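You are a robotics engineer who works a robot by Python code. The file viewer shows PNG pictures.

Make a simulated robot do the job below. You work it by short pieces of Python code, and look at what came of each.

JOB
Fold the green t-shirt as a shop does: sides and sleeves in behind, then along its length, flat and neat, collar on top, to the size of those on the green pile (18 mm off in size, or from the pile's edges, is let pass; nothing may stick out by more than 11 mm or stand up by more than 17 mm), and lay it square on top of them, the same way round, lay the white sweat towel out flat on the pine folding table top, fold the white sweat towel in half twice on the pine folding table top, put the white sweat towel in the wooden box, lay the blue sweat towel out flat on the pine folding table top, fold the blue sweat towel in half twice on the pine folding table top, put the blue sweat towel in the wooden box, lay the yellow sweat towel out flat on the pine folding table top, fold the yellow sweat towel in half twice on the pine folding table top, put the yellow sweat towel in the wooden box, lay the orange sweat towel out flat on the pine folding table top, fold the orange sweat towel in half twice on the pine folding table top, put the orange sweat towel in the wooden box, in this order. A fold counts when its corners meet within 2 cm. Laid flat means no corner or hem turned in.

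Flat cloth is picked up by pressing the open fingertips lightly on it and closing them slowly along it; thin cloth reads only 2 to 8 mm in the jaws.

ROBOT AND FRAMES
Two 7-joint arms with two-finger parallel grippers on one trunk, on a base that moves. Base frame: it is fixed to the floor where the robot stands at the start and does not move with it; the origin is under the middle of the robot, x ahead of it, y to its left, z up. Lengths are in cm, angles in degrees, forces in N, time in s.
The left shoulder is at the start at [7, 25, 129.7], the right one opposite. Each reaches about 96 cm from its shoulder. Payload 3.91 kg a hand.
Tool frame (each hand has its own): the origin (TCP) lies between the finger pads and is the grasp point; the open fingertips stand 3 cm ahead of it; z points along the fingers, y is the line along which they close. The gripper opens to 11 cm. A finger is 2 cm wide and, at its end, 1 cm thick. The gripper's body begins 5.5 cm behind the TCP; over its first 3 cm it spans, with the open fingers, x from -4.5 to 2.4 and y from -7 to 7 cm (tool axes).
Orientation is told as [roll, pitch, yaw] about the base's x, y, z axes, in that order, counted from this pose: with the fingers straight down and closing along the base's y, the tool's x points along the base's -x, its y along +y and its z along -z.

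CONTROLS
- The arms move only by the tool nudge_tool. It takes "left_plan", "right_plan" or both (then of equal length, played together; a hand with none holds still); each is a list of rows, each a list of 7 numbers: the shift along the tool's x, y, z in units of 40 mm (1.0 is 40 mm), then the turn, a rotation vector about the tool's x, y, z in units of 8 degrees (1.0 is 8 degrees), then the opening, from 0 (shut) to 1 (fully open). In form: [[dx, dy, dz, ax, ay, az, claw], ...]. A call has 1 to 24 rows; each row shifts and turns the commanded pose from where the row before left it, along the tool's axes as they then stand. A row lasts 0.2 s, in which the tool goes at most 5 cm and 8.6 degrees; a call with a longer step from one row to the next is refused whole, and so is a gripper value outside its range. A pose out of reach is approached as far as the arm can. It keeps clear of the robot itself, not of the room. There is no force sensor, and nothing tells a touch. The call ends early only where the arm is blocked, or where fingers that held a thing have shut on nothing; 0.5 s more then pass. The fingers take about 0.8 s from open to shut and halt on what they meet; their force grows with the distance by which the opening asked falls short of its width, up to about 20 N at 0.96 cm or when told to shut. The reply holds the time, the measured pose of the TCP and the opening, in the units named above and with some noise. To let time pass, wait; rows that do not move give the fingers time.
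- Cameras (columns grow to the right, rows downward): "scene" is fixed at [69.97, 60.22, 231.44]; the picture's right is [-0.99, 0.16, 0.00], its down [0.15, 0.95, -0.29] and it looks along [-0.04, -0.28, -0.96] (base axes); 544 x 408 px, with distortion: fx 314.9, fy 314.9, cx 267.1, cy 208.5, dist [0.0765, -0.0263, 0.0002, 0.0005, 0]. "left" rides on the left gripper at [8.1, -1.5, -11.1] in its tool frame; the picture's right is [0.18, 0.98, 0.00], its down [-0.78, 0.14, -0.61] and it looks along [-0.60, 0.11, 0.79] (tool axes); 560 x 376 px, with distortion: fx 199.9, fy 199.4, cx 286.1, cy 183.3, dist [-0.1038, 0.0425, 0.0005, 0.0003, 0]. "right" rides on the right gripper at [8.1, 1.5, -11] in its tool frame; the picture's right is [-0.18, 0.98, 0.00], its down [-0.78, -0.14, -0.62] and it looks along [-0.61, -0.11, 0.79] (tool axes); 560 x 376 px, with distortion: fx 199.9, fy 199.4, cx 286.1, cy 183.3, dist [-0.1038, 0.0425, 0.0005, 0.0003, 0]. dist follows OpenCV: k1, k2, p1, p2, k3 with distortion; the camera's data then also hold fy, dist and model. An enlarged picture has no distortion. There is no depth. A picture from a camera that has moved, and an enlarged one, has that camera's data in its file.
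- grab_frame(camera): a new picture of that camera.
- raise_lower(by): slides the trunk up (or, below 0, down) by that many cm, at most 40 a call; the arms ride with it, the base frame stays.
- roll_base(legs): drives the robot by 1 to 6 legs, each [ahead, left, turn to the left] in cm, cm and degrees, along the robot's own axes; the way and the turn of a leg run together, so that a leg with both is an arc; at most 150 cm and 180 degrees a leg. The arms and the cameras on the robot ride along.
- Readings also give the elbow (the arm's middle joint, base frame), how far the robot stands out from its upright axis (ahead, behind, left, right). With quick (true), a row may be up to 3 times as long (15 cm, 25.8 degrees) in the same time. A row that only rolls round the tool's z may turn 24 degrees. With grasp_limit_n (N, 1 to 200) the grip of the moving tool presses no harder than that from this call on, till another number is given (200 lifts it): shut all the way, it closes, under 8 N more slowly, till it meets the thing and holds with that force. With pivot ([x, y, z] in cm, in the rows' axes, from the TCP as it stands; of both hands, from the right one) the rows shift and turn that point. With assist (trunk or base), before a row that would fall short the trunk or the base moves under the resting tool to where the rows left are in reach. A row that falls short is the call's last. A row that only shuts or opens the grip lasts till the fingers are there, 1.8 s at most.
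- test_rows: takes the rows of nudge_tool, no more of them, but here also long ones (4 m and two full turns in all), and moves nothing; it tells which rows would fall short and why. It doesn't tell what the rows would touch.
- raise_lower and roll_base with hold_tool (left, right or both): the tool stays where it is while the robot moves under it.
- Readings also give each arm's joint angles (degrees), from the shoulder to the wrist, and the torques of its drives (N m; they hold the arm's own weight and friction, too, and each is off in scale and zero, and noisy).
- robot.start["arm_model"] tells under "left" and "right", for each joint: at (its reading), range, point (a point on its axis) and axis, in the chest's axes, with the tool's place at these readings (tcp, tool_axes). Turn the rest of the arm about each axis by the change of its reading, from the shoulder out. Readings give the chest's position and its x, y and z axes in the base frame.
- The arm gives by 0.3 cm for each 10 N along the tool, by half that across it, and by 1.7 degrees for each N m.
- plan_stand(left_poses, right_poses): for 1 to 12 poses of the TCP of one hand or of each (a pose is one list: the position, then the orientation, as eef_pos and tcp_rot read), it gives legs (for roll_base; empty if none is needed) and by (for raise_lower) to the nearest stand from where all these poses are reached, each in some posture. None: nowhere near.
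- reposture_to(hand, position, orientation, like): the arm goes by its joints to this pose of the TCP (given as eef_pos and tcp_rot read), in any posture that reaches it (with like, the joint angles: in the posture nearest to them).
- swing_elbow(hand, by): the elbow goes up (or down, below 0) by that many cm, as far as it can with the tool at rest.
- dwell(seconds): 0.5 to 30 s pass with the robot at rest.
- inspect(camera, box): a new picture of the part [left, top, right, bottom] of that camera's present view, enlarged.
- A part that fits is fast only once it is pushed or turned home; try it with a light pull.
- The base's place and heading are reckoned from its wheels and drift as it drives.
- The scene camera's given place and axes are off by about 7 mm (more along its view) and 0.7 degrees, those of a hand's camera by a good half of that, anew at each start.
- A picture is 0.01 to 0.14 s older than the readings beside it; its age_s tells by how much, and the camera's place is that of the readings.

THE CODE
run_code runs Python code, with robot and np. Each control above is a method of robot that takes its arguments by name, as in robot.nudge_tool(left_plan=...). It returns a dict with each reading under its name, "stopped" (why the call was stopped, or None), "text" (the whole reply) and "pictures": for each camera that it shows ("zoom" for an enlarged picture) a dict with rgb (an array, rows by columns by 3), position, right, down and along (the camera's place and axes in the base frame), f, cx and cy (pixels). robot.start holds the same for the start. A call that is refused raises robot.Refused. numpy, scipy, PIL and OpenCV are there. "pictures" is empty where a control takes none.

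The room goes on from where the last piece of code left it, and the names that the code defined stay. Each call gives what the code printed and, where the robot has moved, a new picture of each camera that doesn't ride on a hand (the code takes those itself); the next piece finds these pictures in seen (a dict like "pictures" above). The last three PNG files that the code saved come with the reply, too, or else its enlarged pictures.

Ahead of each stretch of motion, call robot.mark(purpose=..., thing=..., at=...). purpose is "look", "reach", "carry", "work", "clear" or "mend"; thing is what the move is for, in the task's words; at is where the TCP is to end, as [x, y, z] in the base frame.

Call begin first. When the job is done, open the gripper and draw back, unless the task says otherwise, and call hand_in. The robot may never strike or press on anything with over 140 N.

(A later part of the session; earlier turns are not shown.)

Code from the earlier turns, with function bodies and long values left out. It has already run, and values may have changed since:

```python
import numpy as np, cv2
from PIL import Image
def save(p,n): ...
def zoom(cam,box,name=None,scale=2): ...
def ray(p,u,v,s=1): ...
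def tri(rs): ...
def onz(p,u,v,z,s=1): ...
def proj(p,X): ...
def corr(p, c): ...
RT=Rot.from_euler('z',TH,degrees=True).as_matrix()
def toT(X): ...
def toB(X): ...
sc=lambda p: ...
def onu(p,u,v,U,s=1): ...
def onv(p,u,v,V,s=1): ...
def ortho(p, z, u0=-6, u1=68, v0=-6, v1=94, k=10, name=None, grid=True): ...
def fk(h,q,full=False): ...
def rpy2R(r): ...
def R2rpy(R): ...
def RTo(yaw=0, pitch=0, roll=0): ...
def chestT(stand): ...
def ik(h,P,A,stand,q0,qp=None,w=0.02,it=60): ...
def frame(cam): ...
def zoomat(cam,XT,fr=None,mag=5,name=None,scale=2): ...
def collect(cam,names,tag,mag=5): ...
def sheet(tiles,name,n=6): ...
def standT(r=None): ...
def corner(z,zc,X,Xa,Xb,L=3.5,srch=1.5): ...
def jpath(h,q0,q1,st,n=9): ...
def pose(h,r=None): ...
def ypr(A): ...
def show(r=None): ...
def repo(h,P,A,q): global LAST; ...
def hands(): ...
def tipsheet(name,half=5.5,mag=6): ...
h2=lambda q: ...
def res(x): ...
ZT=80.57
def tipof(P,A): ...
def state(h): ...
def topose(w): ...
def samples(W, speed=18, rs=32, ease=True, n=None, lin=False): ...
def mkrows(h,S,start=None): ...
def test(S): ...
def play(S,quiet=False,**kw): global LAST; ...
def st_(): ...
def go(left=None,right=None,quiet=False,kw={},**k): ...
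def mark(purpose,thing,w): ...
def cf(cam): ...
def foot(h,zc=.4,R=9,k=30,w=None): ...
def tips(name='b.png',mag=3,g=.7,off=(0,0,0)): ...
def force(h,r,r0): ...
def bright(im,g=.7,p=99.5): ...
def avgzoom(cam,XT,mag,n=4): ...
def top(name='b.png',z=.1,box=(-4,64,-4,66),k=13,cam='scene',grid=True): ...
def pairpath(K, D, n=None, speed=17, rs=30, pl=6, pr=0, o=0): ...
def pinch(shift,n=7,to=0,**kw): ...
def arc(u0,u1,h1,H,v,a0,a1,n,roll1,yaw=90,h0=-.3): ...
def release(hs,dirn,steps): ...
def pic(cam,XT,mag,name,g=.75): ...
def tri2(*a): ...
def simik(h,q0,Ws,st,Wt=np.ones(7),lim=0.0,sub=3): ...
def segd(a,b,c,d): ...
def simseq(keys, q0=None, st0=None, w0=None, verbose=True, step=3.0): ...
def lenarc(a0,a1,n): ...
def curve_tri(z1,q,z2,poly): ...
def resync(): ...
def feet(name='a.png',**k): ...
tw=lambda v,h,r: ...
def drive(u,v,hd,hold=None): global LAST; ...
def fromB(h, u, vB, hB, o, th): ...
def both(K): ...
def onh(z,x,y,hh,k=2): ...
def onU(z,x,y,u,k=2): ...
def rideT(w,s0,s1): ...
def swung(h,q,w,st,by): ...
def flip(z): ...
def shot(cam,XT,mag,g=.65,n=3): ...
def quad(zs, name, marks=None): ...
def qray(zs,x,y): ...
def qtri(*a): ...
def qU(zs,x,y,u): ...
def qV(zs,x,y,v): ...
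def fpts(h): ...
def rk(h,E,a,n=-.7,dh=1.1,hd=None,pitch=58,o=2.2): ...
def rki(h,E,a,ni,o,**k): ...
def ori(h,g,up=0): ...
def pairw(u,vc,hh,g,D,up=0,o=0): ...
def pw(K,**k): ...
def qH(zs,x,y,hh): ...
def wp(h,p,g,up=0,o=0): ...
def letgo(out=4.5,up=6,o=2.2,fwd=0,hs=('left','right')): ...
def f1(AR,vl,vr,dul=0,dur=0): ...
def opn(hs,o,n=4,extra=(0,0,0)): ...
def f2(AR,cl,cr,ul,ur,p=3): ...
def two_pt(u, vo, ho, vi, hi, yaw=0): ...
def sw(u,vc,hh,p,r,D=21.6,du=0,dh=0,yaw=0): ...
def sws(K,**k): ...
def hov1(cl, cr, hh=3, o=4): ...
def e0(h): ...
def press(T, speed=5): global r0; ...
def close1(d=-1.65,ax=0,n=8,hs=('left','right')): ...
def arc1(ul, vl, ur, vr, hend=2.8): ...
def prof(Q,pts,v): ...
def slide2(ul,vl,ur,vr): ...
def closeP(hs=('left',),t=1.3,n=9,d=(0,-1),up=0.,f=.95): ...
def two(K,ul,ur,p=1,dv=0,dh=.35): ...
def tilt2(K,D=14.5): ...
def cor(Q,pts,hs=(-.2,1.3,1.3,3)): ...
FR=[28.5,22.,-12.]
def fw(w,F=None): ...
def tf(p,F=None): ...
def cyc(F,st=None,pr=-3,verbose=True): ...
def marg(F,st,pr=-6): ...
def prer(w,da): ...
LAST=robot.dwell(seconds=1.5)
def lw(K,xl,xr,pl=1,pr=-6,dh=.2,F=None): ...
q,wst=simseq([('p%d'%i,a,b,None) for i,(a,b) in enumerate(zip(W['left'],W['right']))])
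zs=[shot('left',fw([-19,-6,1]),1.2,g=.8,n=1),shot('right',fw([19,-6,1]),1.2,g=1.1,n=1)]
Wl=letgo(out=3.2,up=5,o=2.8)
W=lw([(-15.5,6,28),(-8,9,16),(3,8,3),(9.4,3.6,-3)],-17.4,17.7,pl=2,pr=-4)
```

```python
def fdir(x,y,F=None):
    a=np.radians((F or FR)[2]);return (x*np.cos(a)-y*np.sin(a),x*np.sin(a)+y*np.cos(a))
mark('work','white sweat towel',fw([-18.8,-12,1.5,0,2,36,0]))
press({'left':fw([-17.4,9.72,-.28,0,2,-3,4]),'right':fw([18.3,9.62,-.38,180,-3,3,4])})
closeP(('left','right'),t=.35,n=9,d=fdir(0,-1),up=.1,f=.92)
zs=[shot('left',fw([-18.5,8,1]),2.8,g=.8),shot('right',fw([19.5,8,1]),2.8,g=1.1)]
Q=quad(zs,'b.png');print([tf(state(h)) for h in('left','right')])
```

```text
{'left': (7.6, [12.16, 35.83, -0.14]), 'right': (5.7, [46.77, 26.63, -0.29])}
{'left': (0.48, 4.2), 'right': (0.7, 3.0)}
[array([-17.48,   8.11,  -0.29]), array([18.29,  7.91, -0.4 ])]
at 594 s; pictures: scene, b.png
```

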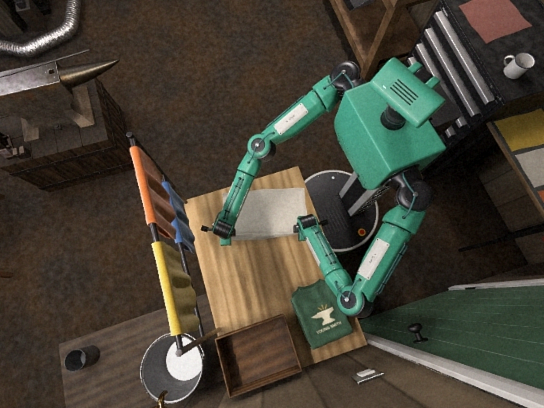

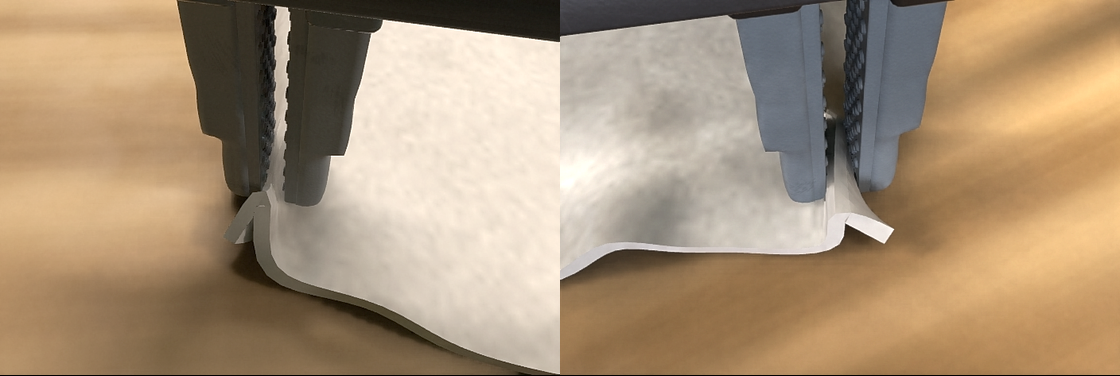

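```python
def fold1(c,ye,dxl,dxr,dyr=0,hend=1.5,pl=2,pr=-3,F=None):
    a=tf(state('left'),F);b=tf(state('right'),F);L=[];R=[]
    for y,hh,r,k in((a[1]-.6,2.2,-2,0),(c+5.5,5.8,3,.2),(c+.5,7.2,13,.5),(c-4,5.4,26,.8),(ye+2.3,3,34,.97),(ye,hend,36,1)):
        L.append(fw([a[0]+dxl*k,y,hh,0,pl,r,0],F));R.append(fw([b[0]+dxr*k,y+(b[1]-a[1])*(1-k)+dyr*k,hh+.15,180,pr,-r,0],F))
    return dict(left=L,right=R)
W=fold1(-1.9,-12.1,-1.5,-1.25,dyr=-.2)
q,wst=simseq([('p%d'%i,a,b,None) for i,(a,b) in enumerate(zip(W['left'],W['right']))])
if wst<1: play(samples(W,speed=10,rs=20))
zs=[shot('left',fw([-21,-10,1]),1.7,g=.8,n=2),shot('right',fw([20,-10,1]),1.7,g=1.1,n=2)]
Q=quad(zs,'b.png');top('a.png',z=0,box=(-2,56,-2,46),k=14);
```

```text
p0       err  0.0 gap  32 Lelv  69 L [  73   39 -116  122   56  -66   73] [  8  69 119] R [  71   -1  -95   42   76  -73 -112] [ 22  -1 116]
p1       err  0.0 gap  33 Lelv  67 L [  75   31 -113  126   58  -76   82] [ 11  64 120] R [  73   11  -94   61   76  -72 -106] [ 23 -10 118]
p2       err  0.0 gap  34 Lelv  62 L [  75   17 -113  124   61  -90   93] [ 16  55 119] R [  71   24  -91   77   76  -65 -105] [ 21 -19 118]
p3       err  0.0 gap  34 Lelv  53 L [  71    2 -116  114   64 -101  100] [ 17  45 116] R [  65   36  -88   85   77  -51 -112] [ 17 -26 115]
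p4       err  0.0 gap  33 Lelv  43 L [  67   -9 -119  104   66 -107  102] [ 16  38 113] R [  59   42  -85   87   83  -41 -122] [ 13 -30 114]
p5       err  0.0 gap  32 Lelv  35 L [  65  -13 -120   98   66 -108  102] [ 15  35 112] R [  56   45  -84   86   86  -38 -128] [ 12 -32 113]
t 598.4 chest z 129.54
  left tip [ 5.06 15.12  1.41] err [ 0.02 -0.1  -0.1 ] [-15.1   2.   36.1] open 0.48 q [  68  -15 -122   98   69 -105  104] el [ 15  34 114] tq [13.2 -5.2  9.1  4.9  0.4 -0.7 -0. ]
  right tip [39.74  5.73  1.61] err [-0.03  0.02 -0.03] [164.9  -2.8 -35.9] open 0.7 q [  57   45  -85   87   87  -38 -128] el [ 12 -32 113] tq [20.7  5.  10.5  2.7  0.2  0.6 -0. ]
at 598 s; pictures: scene, b.png, a.png
```

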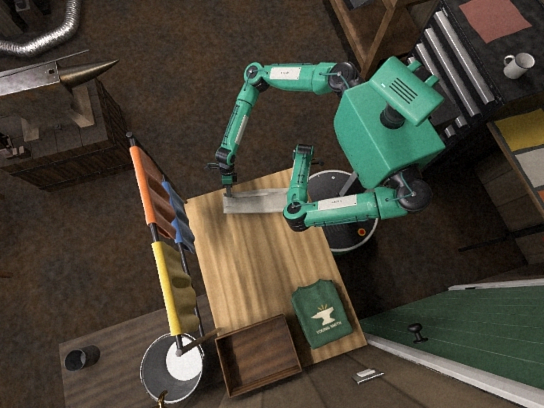

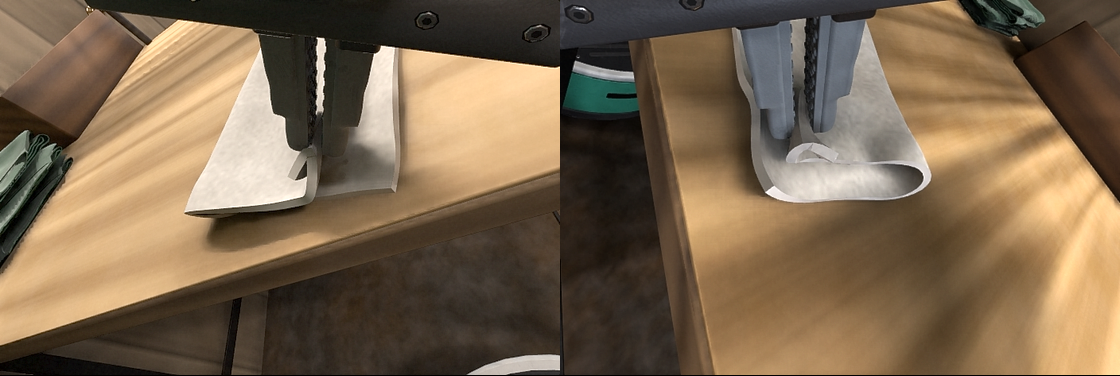

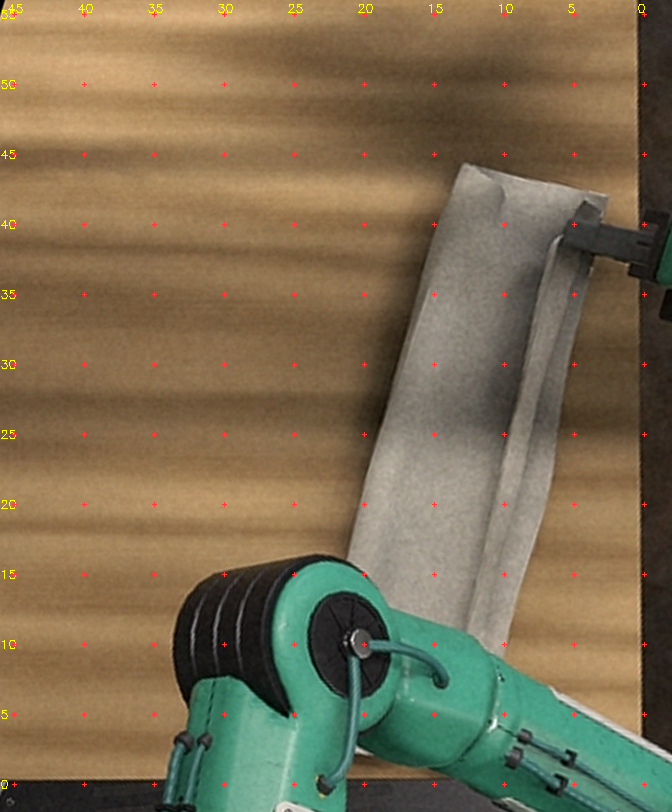

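```python
def qX(zs,x,y,xv,F=None):
    o,d=qray(zs,x,y);o=toT(o);d=d@RT;a=tf(o-[0,0,ZT],F);b=tf(o+100*d-[0,0,ZT],F);return (a+(b-a)*(xv-a[0])/(b[0]-a[0])).round(2)
def qh(zs,x,y,hh,F=None): return tf(qH(zs,x,y,hh),F)
zs=[shot('left',fw([-22,-10,1]),3.3,g=.7,n=3),shot('right',fw([20.5,-10,1]),3.3,g=1.1,n=3),shot('scene',fw([19,-9,1]),13,g=.9,n=4)]
Q=quad(zs,'b.png',marks=[fw([-21.5,-15.3,-.2]),fw([20.8,-15.5,-.2])])
```

```text
at 598 s; pictures: b.png
```

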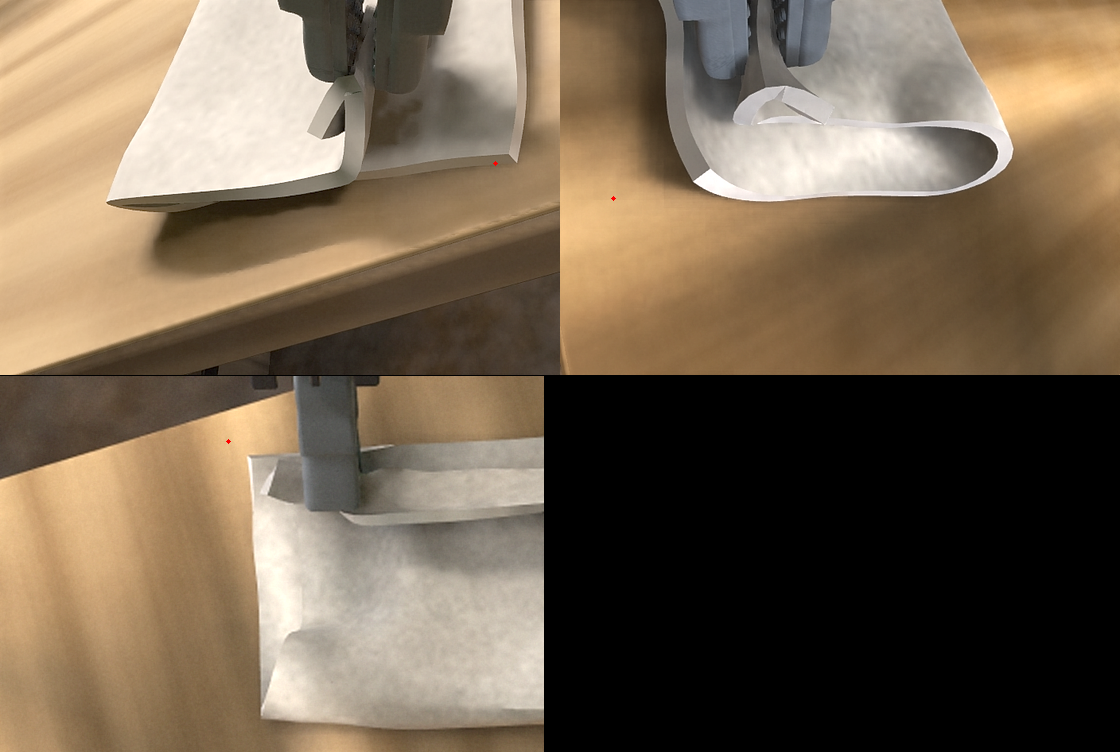

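```python
def poly(Q,pts,xv):
    P=np.array([qX(Q,*p,xv) for p in pts]);print(P[:,1:].tolist(),'len',np.linalg.norm(np.diff(P,axis=0),axis=1).sum().round(1))
print('far corner',tf(qtri((Q,(700,180)),(Q,(250,458)))[0]))
poly(Q,[(700,180),(735,196),(775,198),(850,193),(930,194),(985,178),(1007,152)],20.6)
poly(Q,[(1007,152),(995,130),(950,124),(890,127),(820,123),(745,122)],19.6)
poly(Q,[(745,122),(742,105),(780,90),(830,115)],19.6)
print('near');poly(Q,[(514,158),(355,175),(200,205)],-21.5);poly(Q,[(108,202),(220,193),(345,178),(357,130),(352,90),(315,135)],-22.6)
print([tf(tipof(*pose(h))-[0,0,ZT]) for h in('left','right')])
```

```text
far corner [ 20.25 -14.15   0.88]
[[-13.8, 0.62], [-12.09, -0.48], [-10.75, -0.56], [-8.57, 0.05], [-5.32, 0.2], [-4.7, 1.82], [-6.38, 3.77]] len 13.2
[[-2.46, 1.51], [-5.09, 2.92], [-7.16, 2.92], [-8.89, 2.3], [-11.15, 2.06], [-13.12, 1.67]] len 11.2
[[-13.12, 1.67], [-13.78, 2.5], [-13.44, 3.41], [-11.25, 2.56]] len 4.4
near
[[-15.83, -0.04], [-11.25, -0.33], [-3.42, -1.78]] len 12.6
[[-3.0, 1.27], [-8.39, 1.45], [-12.84, 1.83], [-14.55, 3.73], [-15.36, 5.0], [-13.52, 3.73]] len 16.2
[array([-18.93, -12.19,   1.41]), array([ 17.  , -12.29,   1.61])]
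at 598 s; pictures: none, as the robot has not moved
```

```python
a=tf(state('left'));b=tf(state('right'))
go(left=[fw([a[0],a[1]+.3,1.45,0,2,36,0])],right=[fw([b[0],b[1]+1.1,1.6,180,-3,-36,0])],speed=3,quiet=True)
play(opn(('left','right'),3.2),quiet=True)
a=tf(state('left'));b=tf(state('right'));print(a,b)
L=[fw([a[0],a[1]-d,a[2]+dh,0,2,r,o]) for d,dh,r,o in((.8,-.05,36,3.1),(3,-.25,36,2.6),(5,-.1,34,2.4),(6,2.5,26,2.6),(5,6,15,3))]
R=[fw([b[0],b[1]-d,b[2]+dh,180,-3,-r,o]) for d,dh,r,o in((.8,-.05,36,3.1),(3,-.1,36,2.6),(5.5,.1,35,2.4),(7,2.7,28,2.6),(7,6,18,3))]
mark('clear','white sweat towel',L[-1])
go(left=L,right=R,speed=7,rs=20)
zs=[shot('left',fw([-22,-11,1]),2.6,g=.7,n=2),shot('right',fw([20.5,-11,1]),2.6,g=1.1,n=2)]
Q=quad(zs,'b.png');top('a.png',z=0,box=(-2,56,-2,46),k=14);
```

```text
[-19.01 -10.7    2.25] [ 17.   -10.18   2.34]
t 603.7 chest z 129.53
  left tip [ 4.05 11.63  8.19] err [-0.03 -0.13 -0.07] [-15.1   2.   15.1] open 3.08 q [  72   -7 -110  112   68  -96  104] el [ 17  39 116] tq [14.3 -3.8  9.6  4.7 -0.1 -0.4  0.1]
  right tip [38.45  1.07  8.31] err [-0.02  0.05 -0.04] [164.9  -2.8 -18.3] open 2.99 q [  68   48  -89   96   78  -58 -112] el [ 13 -33 119] tq [20.   3.6 10.2  2.4  0.2  0.4  0. ]
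at 604 s; pictures: scene, b.png, a.png
```

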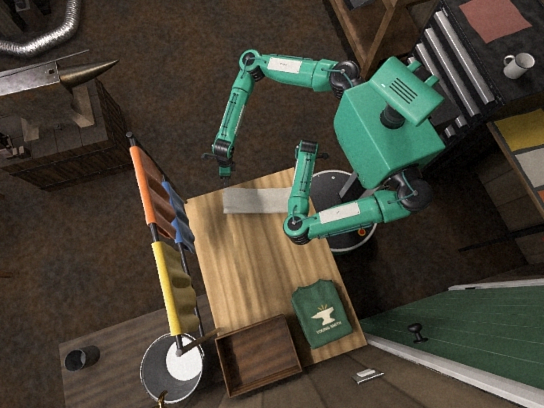

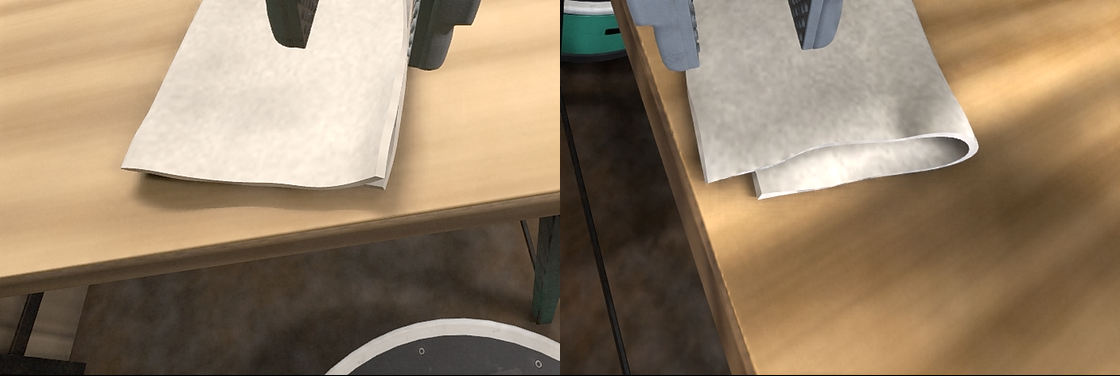

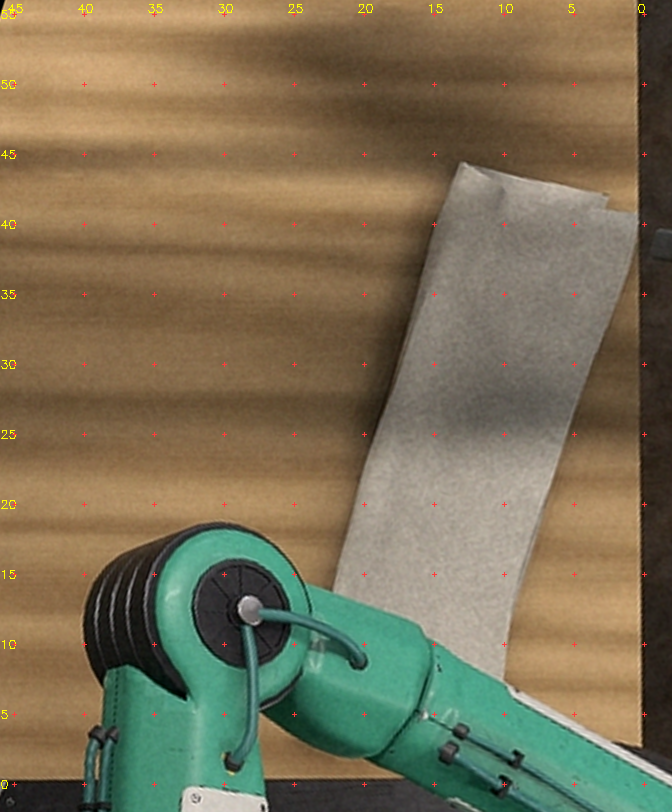

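```python
zs=[shot('right',fw([20,-15,1]),5,g=1.1,n=3),shot('scene',fw([18,-13,1]),14,g=.9,n=4),shot('left',fw([-22,-14,1]),6,g=.8,n=3),shot('right',fw([15,-13,1]),2,g=1.1,n=2)]
Q=quad(zs,'b.png')
```

```text
at 604 s; pictures: b.png
```

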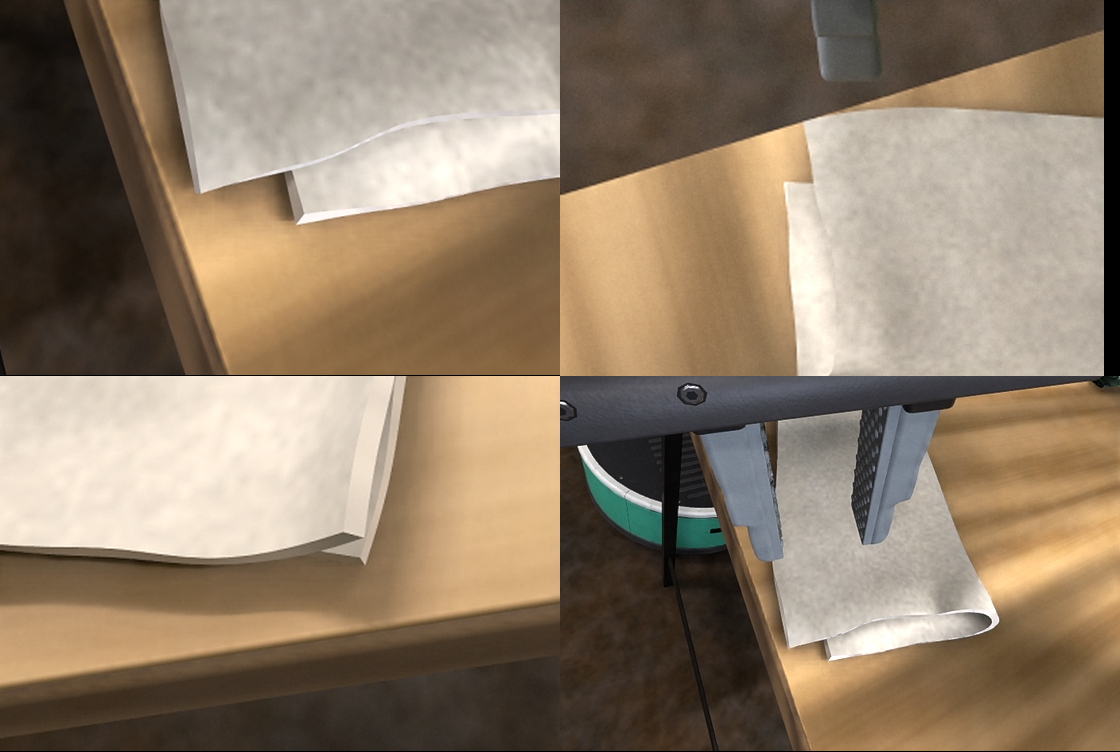

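```python
print('top',[qh(Q,199,191,h) for h in(-.2,.5,1)],'scene',qh(Q,804,121,.5))
print('bot',[qh(Q,299,221,h) for h in(-.2,.5,1)],'scene',qh(Q,784,183,.5))
print('top edge',qh(Q,176,100,.5),qh(Q,163,20,.5))
print('near top',[qh(Q,358,535,h) for h in(.5,1,1.5)],'near bot',[qh(Q,364,560,h) for h in(-.2,.3)])
```

```text
top [array([ 19.87, -16.48,  -0.2 ]), array([ 20.02, -16.68,   0.5 ]), array([ 20.12, -16.83,   1.  ])] scene [ 19.24 -16.9    0.5 ]
bot [array([ 20.74, -14.22,  -0.2 ]), array([ 20.85, -14.5 ,   0.5 ]), array([ 20.93, -14.69,   1.  ])] scene [ 19.99 -14.55   0.5 ]
top edge [ 18.05 -16.99   0.5 ] [ 16.16 -17.1    0.5 ]
near top [array([-21.36, -15.28,   0.5 ]), array([-21.51, -15.41,   1.  ]), array([-21.66, -15.55,   1.5 ])] near bot [array([-21.58, -15.28,  -0.2 ]), array([-21.72, -15.41,   0.3 ])]
at 604 s; pictures: none, as the robot has not moved
```

```python
mark('mend','white sweat towel',fw([17.8,-13.4,1.6,180,-2,-30,0]))
go(right=[fw([17.8,-16.9,2.6,180,-2,-6,2.0])],speed=8,quiet=True)
press({'right':fw([17.8,-16.9,.0,180,-2,-6,2.0])})
closeP(('right',),t=.35,n=6,d=fdir(0,1),up=.05,f=.9)
zs=[shot('right',fw([19.5,-15,.5]),4,g=1.1,n=2),shot('scene',fw([18,-13,1]),14,g=.9,n=2)]
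Q=quad(zs,'b.png');print(tf(state('right')))
```

```text
{'right': (0.8, [39.44, 1.0, -0.02])}
{'right': (0.0, -0.0)}
[ 17.91 -16.16   0.05]
at 609 s; pictures: scene, b.png
```

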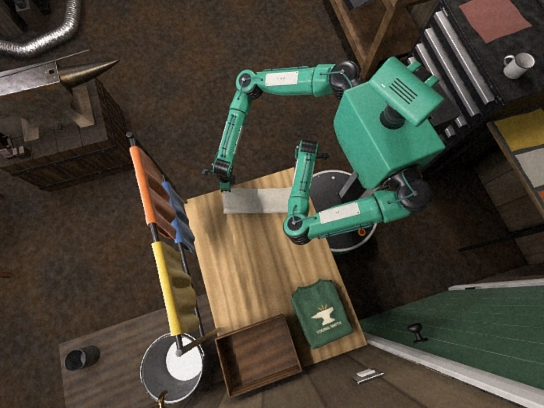

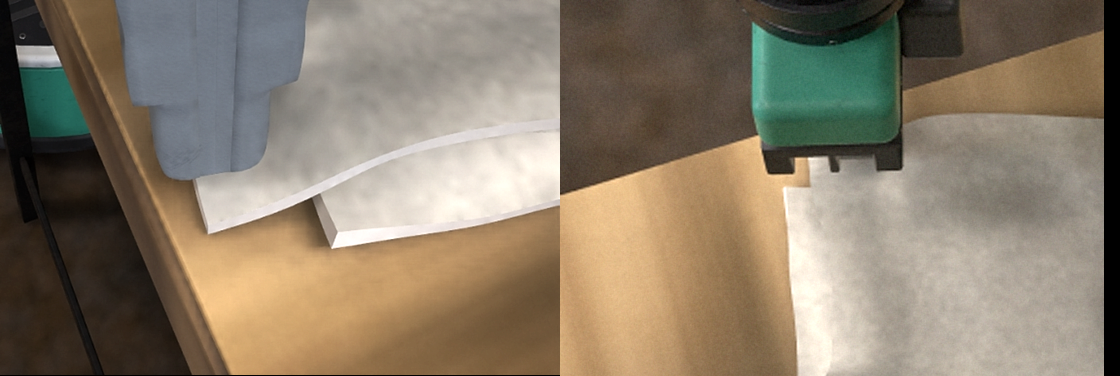

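```python
print('top',qh(Q,209,232,-.25),qh(Q,195,180,-.25),'bot',qh(Q,333,245,.2))
go(right=[fw([17.9,-16.25,.9,180,-2,-10,.8]),fw([17.9,-16.35,1.1,180,-2,-14,1.7])],speed=3,rs=15,quiet=True)
press({'right':fw([17.9,-16.3,-.25,180,-2,-14,1.7])})
zs=[shot('right',fw([19.5,-15,.5]),4,g=1.1,n=2)]
Q=quad(zs,'b.png');print(tf(state('right')),LAST['right_opening'])
```

```text
top [ 20.13 -16.35  -0.25] [ 19.02 -16.44  -0.25] bot [ 20.87 -14.14   0.2 ]
{'right': (3.1, [39.59, 1.6, -0.24])}
[ 17.95 -16.3   -0.35] 1.58
at 611 s; pictures: scene, b.png
```

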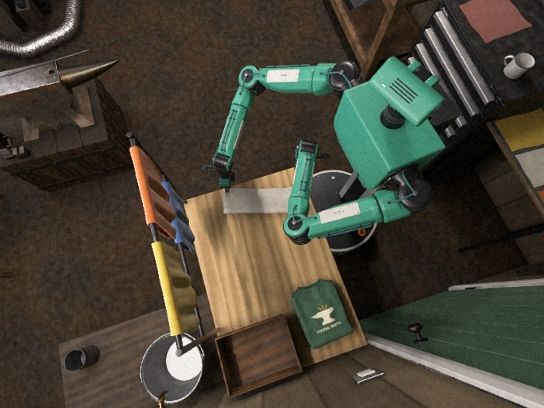

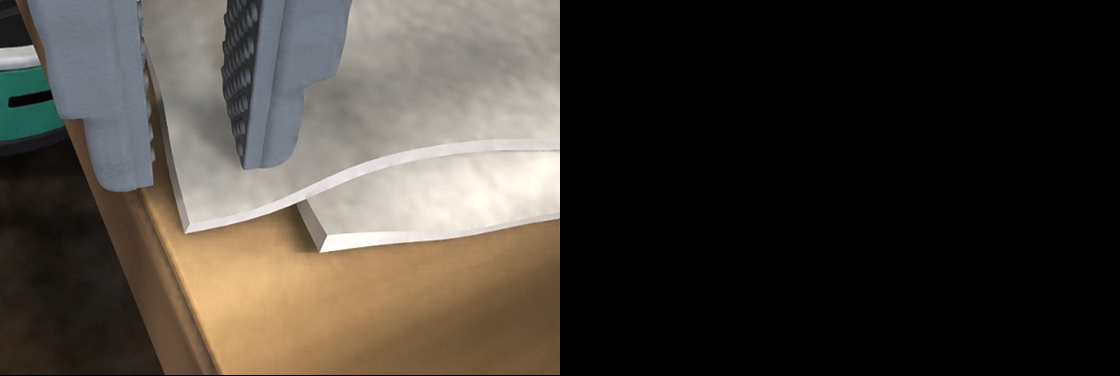

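```python
closeP(('right',),t=.35,n=6,d=fdir(0,1),up=.05,f=.9)
zs=[shot('right',fw([19.5,-15,.5]),4,g=1.1,n=2)]
Q=quad(zs,'b.png');print(tf(state('right')))
```

```text
{'right': (0.31, 1.4)}
[ 17.95 -15.69  -0.3 ]
at 613 s; pictures: scene, b.png
```

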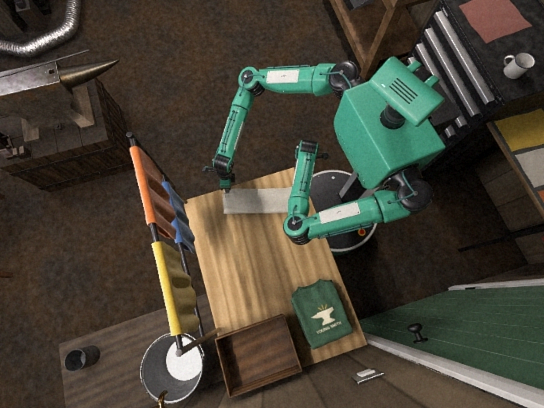

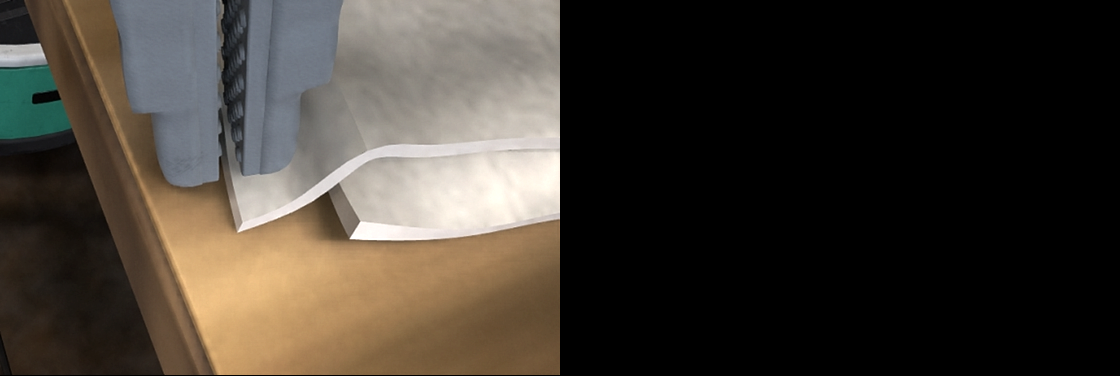

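```python
print('top',qh(Q,238,231,-.25),'bot',qh(Q,350,238,.2),qh(Q,350,238,-.2))
zs=[shot('right',fw([19.5,-10,.5]),2.5,g=1.1,n=2),shot('scene',fw([14,-11,1]),10,g=.9,n=3)]
Q2=quad(zs,'b.png')
```

```text
top [ 20.22 -15.65  -0.25] bot [ 20.69 -13.61   0.2 ] [ 20.55 -13.4   -0.2 ]
at 613 s; pictures: b.png
```

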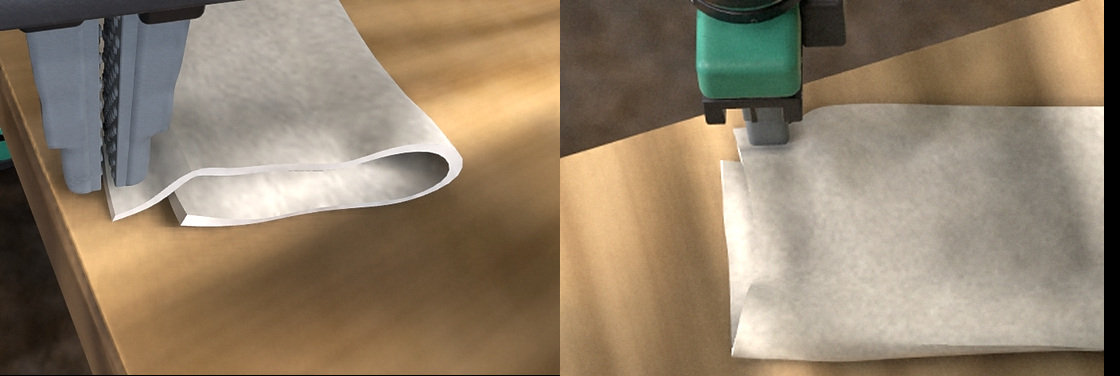

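```python
go(right=[fw([17.95,-15.3,1.0,180,-2,-16,0]),fw([17.95,-14.7,2.0,180,-2,-20,0])],speed=2.5,rs=10,quiet=True);print(LAST['right_opening'])
zs=[shot('right',fw([19.5,-11,.5]),2.8,g=1.1,n=2),shot('scene',fw([14,-11,1]),10,g=.9,n=3)]
Q=quad(zs,'b.png')
```

```text
0.24
at 615 s; pictures: scene, b.png
```

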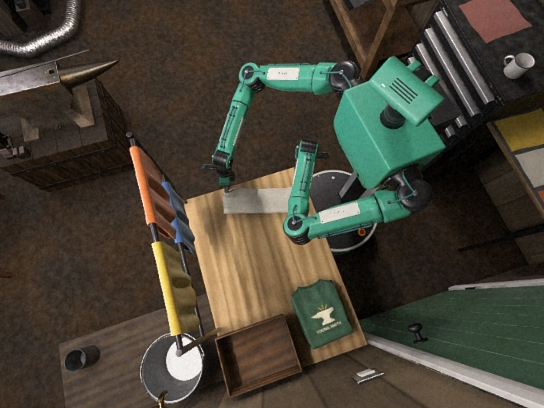

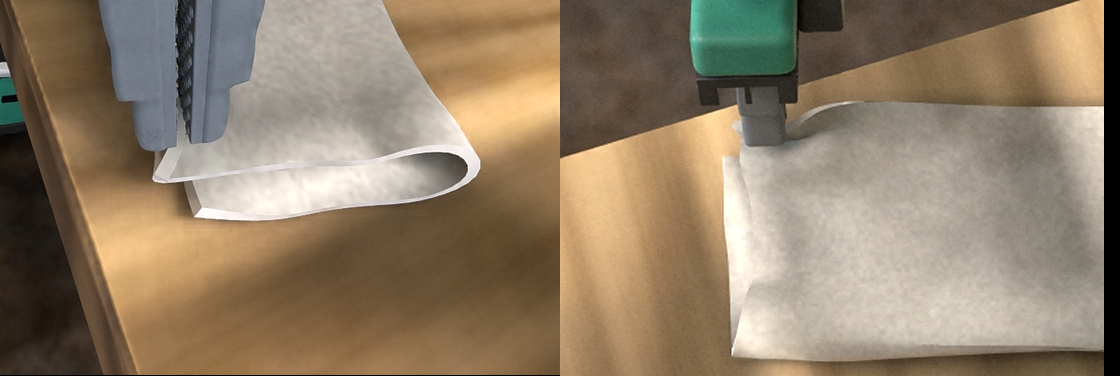

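```python
print('bot',qh(Q,195,217,.2))
go(right=[fw([18,-12.8,4.5,180,-2,-20,0]),fw([18,-10,7,180,-2,-20,0]),fw([18,-11.3,4.3,180,-2,-26,0]),fw([18,-12.2,1.9,180,-2,-30,0])],speed=6,rs=15,quiet=True);print(LAST['right_opening'])
zs=[shot('right',fw([19.5,-9,.5]),2.6,g=1.1,n=2),shot('scene',fw([14,-10,1]),10,g=.9,n=3)]
Q=quad(zs,'b.png')
```

```text
bot [ 20.59 -13.87   0.2 ]
!! t: 617.4
left_eef_pos: [44.04, 7.19, 91.63]
left_tcp_rot: [15.1, -2.0, -7.0]
left_opening: 3.08
left_joint angles: [71.7, -6.8, -110.0, 112.2, 67.7, -96.6, 103.8]
left_joint torques: [14.54, -2.87, 10.17, 4.87, -0.02, -0.31, 0.1]
left_elbow: [53.51, 37.2, 116.51]
right_eef_pos: [81.24, 5.99, 85.98]
right_tcp_rot: [-28.7, 2.0, 172.9]
right_opening: 0.0
right_joint angles: [61.2, 42.4, -86.9, 85.7, 82.4, -45.8, -120.8]
right_joint torques: [20.96, 4.91, 9.49, 3.4, 0.3, 0.39, 0.09]
right_elbow: [59.7, -32.2, 114.81]
right joints allow a turn about the tool's z of: [300.0, -50.0]
trunk travel left (down, up): [-73.0, 21.0]
robot x, y, heading: [14.56, 8.79, 13.7]
stands out: [71.0, 29.0, 32.0, 5
t 617.4 chest z 129.53
  left tip [ 4.04 11.65  8.17] err [-0.04 -0.11 -0.09] [-15.1   2.   15.1] open 3.08 q [  72   -7 -110  112   68  -97  104] el [ 17  39 117] tq [14.5 -2.9 10.2  4.9 -0.  -0.3  0.1]
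  right tip [40.87  5.89  2.78] err [0. 0. 0.] [164.8  -2.  -28.7] open 0.0 q [  61   42  -87   86   82  -46 -121] el [ 14 -30 115] tq [21.   4.9  9.5  3.4  0.3  0.4  0.1]
0.0
at 617 s; pictures: scene, b.png
```

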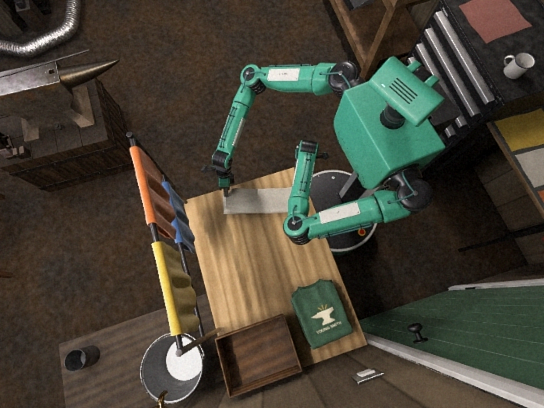

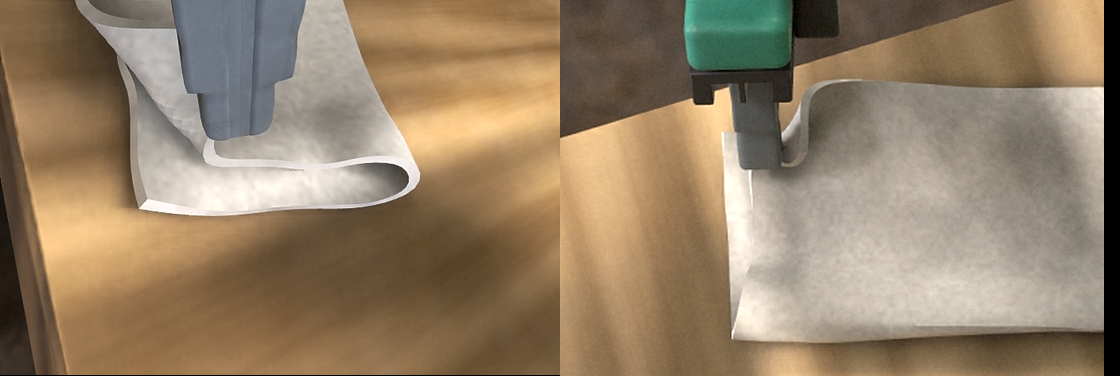

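```python
mark('mend','white sweat towel',fw([13.5,-7.6,.9,90,0,0,6.4]))
go(right=[fw([17.9,-12.8,5,176,-2,-24,.5]),fw([16,-10,6,135,-1,-10,3.5]),fw([13.5,-7.6,3.6,90,0,0,6.4])],speed=8,rs=38)
zs=[shot('right',fw([16,-11,.5]),1.5,g=1.1,n=2),shot('scene',fw([10,-10,1]),9,g=.9,n=3)]
Q=quad(zs,'b.png');Image.fromarray(foot('right',zc=.8,R=11)).save('a.png')
```

```text
Traceback (most recent call last):
  File "code257", line 3, in <module>
    go(right=[fw([17.9,-12.8,5,176,-2,-24,.5]),fw([16,-10,6,135,-1,-10,3.5]),fw([13.5,-7.6,3.6,90,0,0,6.4])],speed=8,rs=38)
    ~~^^^^^^^^^^^^^^^^^^^^^^^^^^^^^^^^^^^^^^^^^^^^^^^^^^^^^^^^^^^^^^^^^^^^^^^^^^^^^^^^^^^^^^^^^^^^^^^^^^^^^^^^^^^^^^^^^^^^^
  File "code19", line 57, in go
    return play(samples(W,**k),quiet,**kw)
  File "code19", line 42, in play
    LAST=robot.nudge_tool(**{h+'_plan':R[h][0] for h in S},**kw)
Refused: row 7 steps farther than a row can; nothing moved
at 617 s; pictures: scene
```

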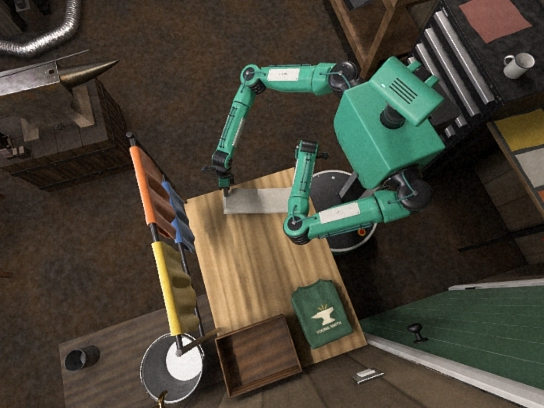

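```python
go(right=[fw([17.9,-12.8,5,176,-2,-24,.5]),fw([16,-10,6,135,-1,-10,3.5]),fw([13.5,-7.6,3.6,90,0,0,6.4])],speed=8,rs=31)
zs=[shot('right',fw([16,-11,.5]),1.5,g=1.1,n=2),shot('scene',fw([10,-10,1]),9,g=.9,n=3)]
Q=quad(zs,'b.png');Image.fromarray(foot('right',zc=.8,R=11)).save('a.png')
```

```text
t 621.6 chest z 129.59
  left tip [ 4.04 11.64  8.18] err [-0.04 -0.13 -0.08] [-15.1   2.   15.2] open 3.08 q [  72   -7 -110  112   68  -97  104] el [ 17  39 116] tq [14.3 -3.6  9.9  4.6 -0.1 -0.2  0. ]
  right tip [37.59 11.15  3.59] err [ 0.01 -0.01 -0.01] [74.9 -0.  -0.2] open 6.38 q [ 63  26 -84  82  66 -81 -13] el [ 19 -20 113] tq [23.1  0.9  9.6  3.3  0.   0.2  0.1]
at 622 s; pictures: scene, b.png, a.png
```

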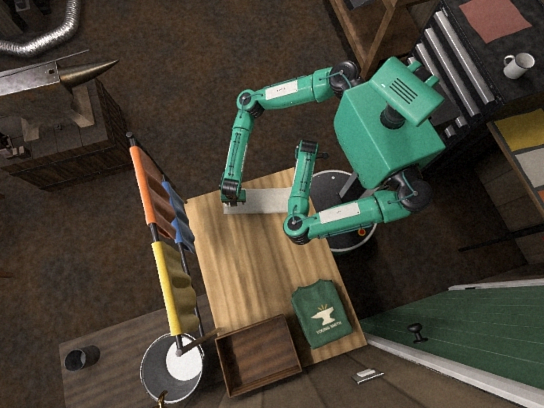

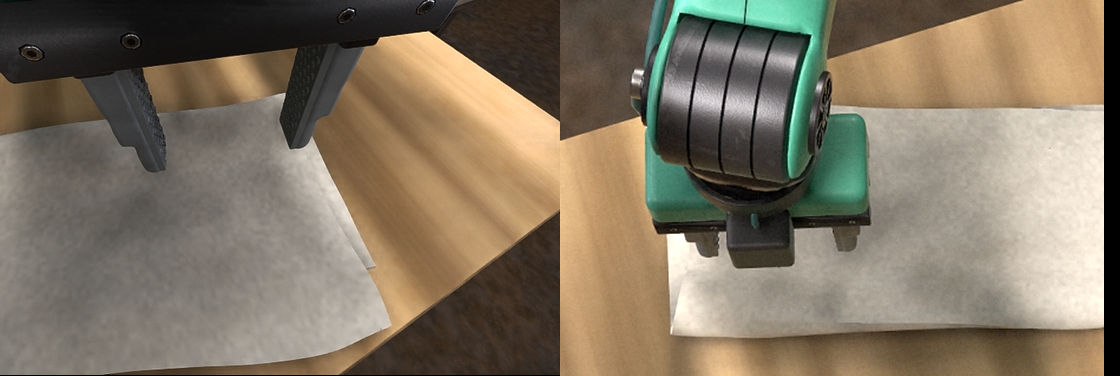

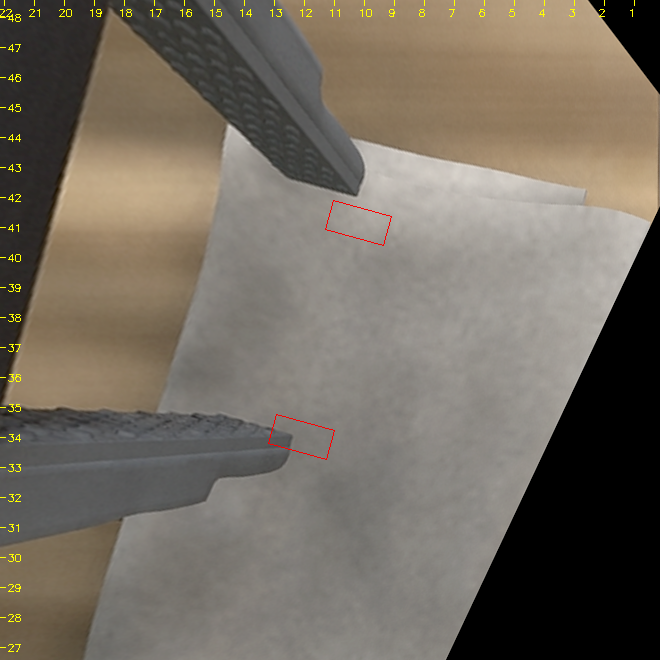

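```python
print('before top',qh(Q,390,327,0),'bot',qh(Q,376,267,.3))
r0=LAST
go(right=[fw([13.5,-7.3,.75,90,0,0,6.4])],speed=4,quiet=True);f1=force('right',LAST,r0)
go(right=[fw([13.5,-4.8,.75,90,0,0,6.4])],speed=3,quiet=True);print(f1,force('right',LAST,r0),tf(tipof(*pose('right'))-[0,0,ZT]))
zs=[shot('right',fw([16,-9,.5]),1.3,g=1.1,n=2),shot('scene',fw([10,-10,1]),9,g=.9,n=3)]
Q=quad(zs,'b.png',marks=[fw([20,-16.4,0]),fw([20.4,-14.3,.3])])
```

```text
before top [ 20.02 -17.09   0.  ] bot [ 20.48 -14.66   0.3 ]
0.21106443608776054 -0.4332255638588609 [13.41 -4.81  0.73]
at 625 s; pictures: scene, b.png
```

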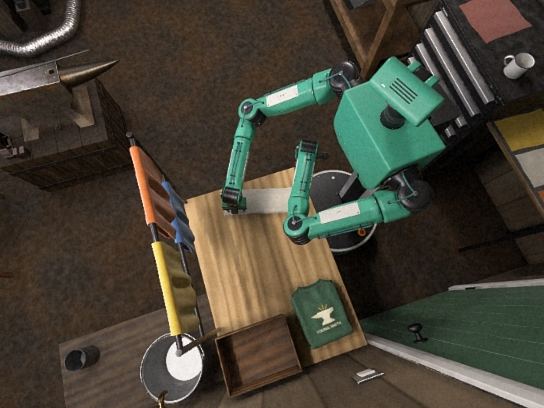

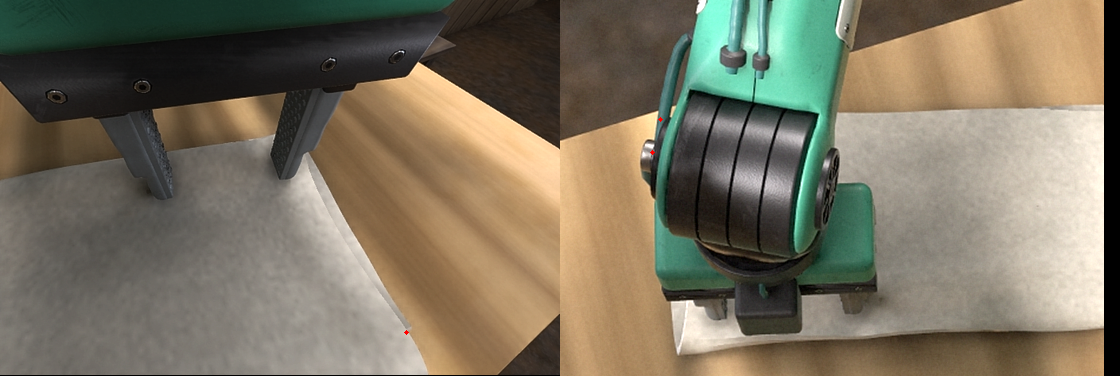

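```python
print('top',qh(Q,428,372,.2),'bot',qh(Q,409,331,.3))
mark('reach','white sweat towel',fw([18.6,-8.7,0,90,1,3,4]))
go(right=[fw([13.7,-4.9,2.8,90,0,0,6.2]),fw([18.6,-8.7,4,90,1,3,4.4])],speed=7,quiet=True)
zs=[shot('right',fw([19,-11,.5]),1.9,g=1.1,n=2),shot('scene',fw([8,-10,1]),9,g=.9,n=3),shot('right',fw([20,-14.5,.5]),4,g=1.1,n=2),shot('left',fw([-22,-14,1]),6,g=.8,n=2)]
Q=quad(zs,'b.png');Image.fromarray(foot('right',zc=.3,R=9)).save('a.png')
```

```text
top [ 20.53 -15.69   0.2 ] bot [ 20.56 -14.3    0.3 ]
at 627 s; pictures: scene, b.png, a.png
```

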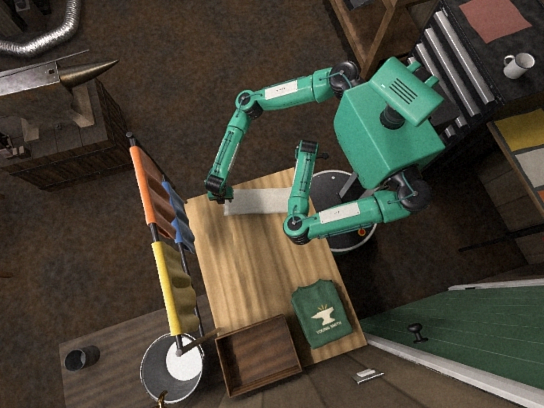

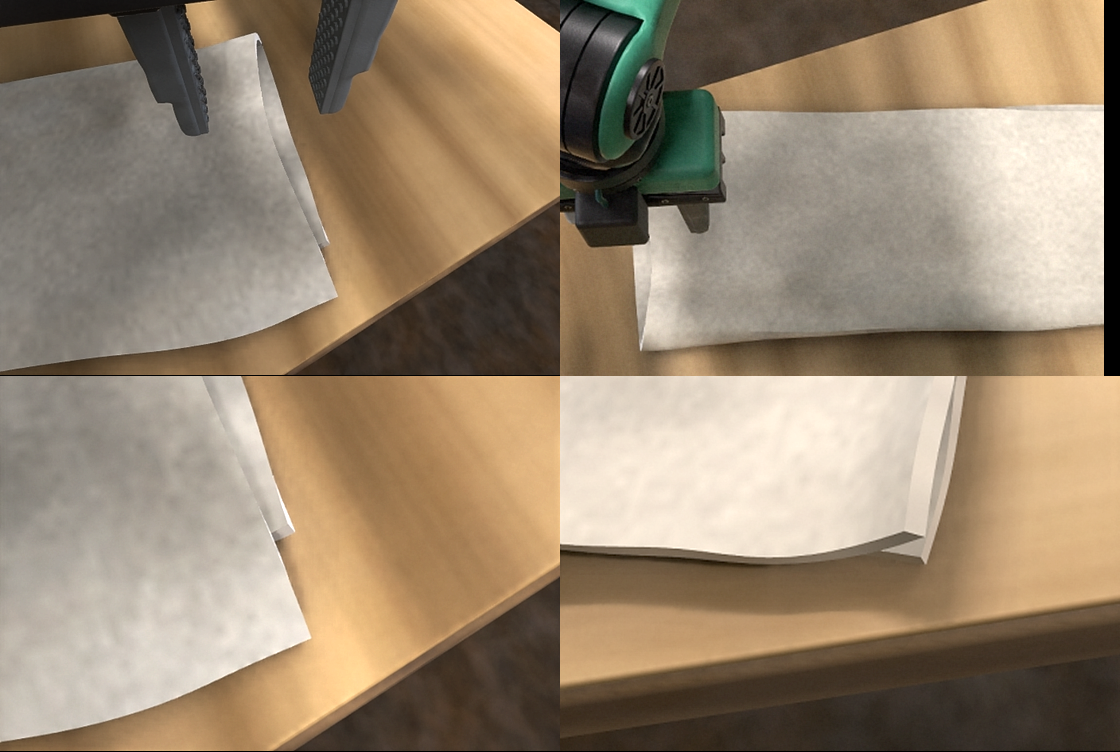

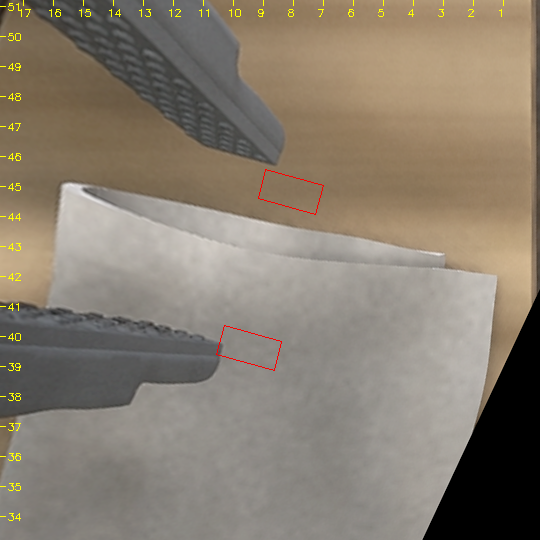

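```python
mark('mend','white sweat towel',fw([15.3,-3.6,.6,90,0,0,4.4]))
go(right=[fw([15.6,-7.3,2.6,90,0,0,4.4]),fw([15.3,-6.9,.65,90,0,0,4.4])],speed=5,quiet=True)
go(right=[fw([15.3,-3.5,.6,90,0,0,4.4])],speed=3.5,quiet=True)
mark('reach','white sweat towel',fw([18.6,-8,0,90,1,3,4]))
go(right=[fw([15.4,-3.6,2.8,90,0,0,4.4]),fw([18.4,-7.8,4,90,1,3,4.4])],speed=7,quiet=True)
zs=[shot('right',fw([19,-10,.5]),1.9,g=1.1,n=2),shot('scene',fw([8,-10,1]),9,g=.9,n=3),shot('right',fw([20,-14.5,.5]),4,g=1.1,n=2),shot('left',fw([-22,-14,1]),6,g=.8,n=2)]
Q=quad(zs,'b.png');Image.fromarray(foot('right',zc=.3,R=9)).save('a.png')
```

```text
at 634 s; pictures: scene, b.png, a.png
```

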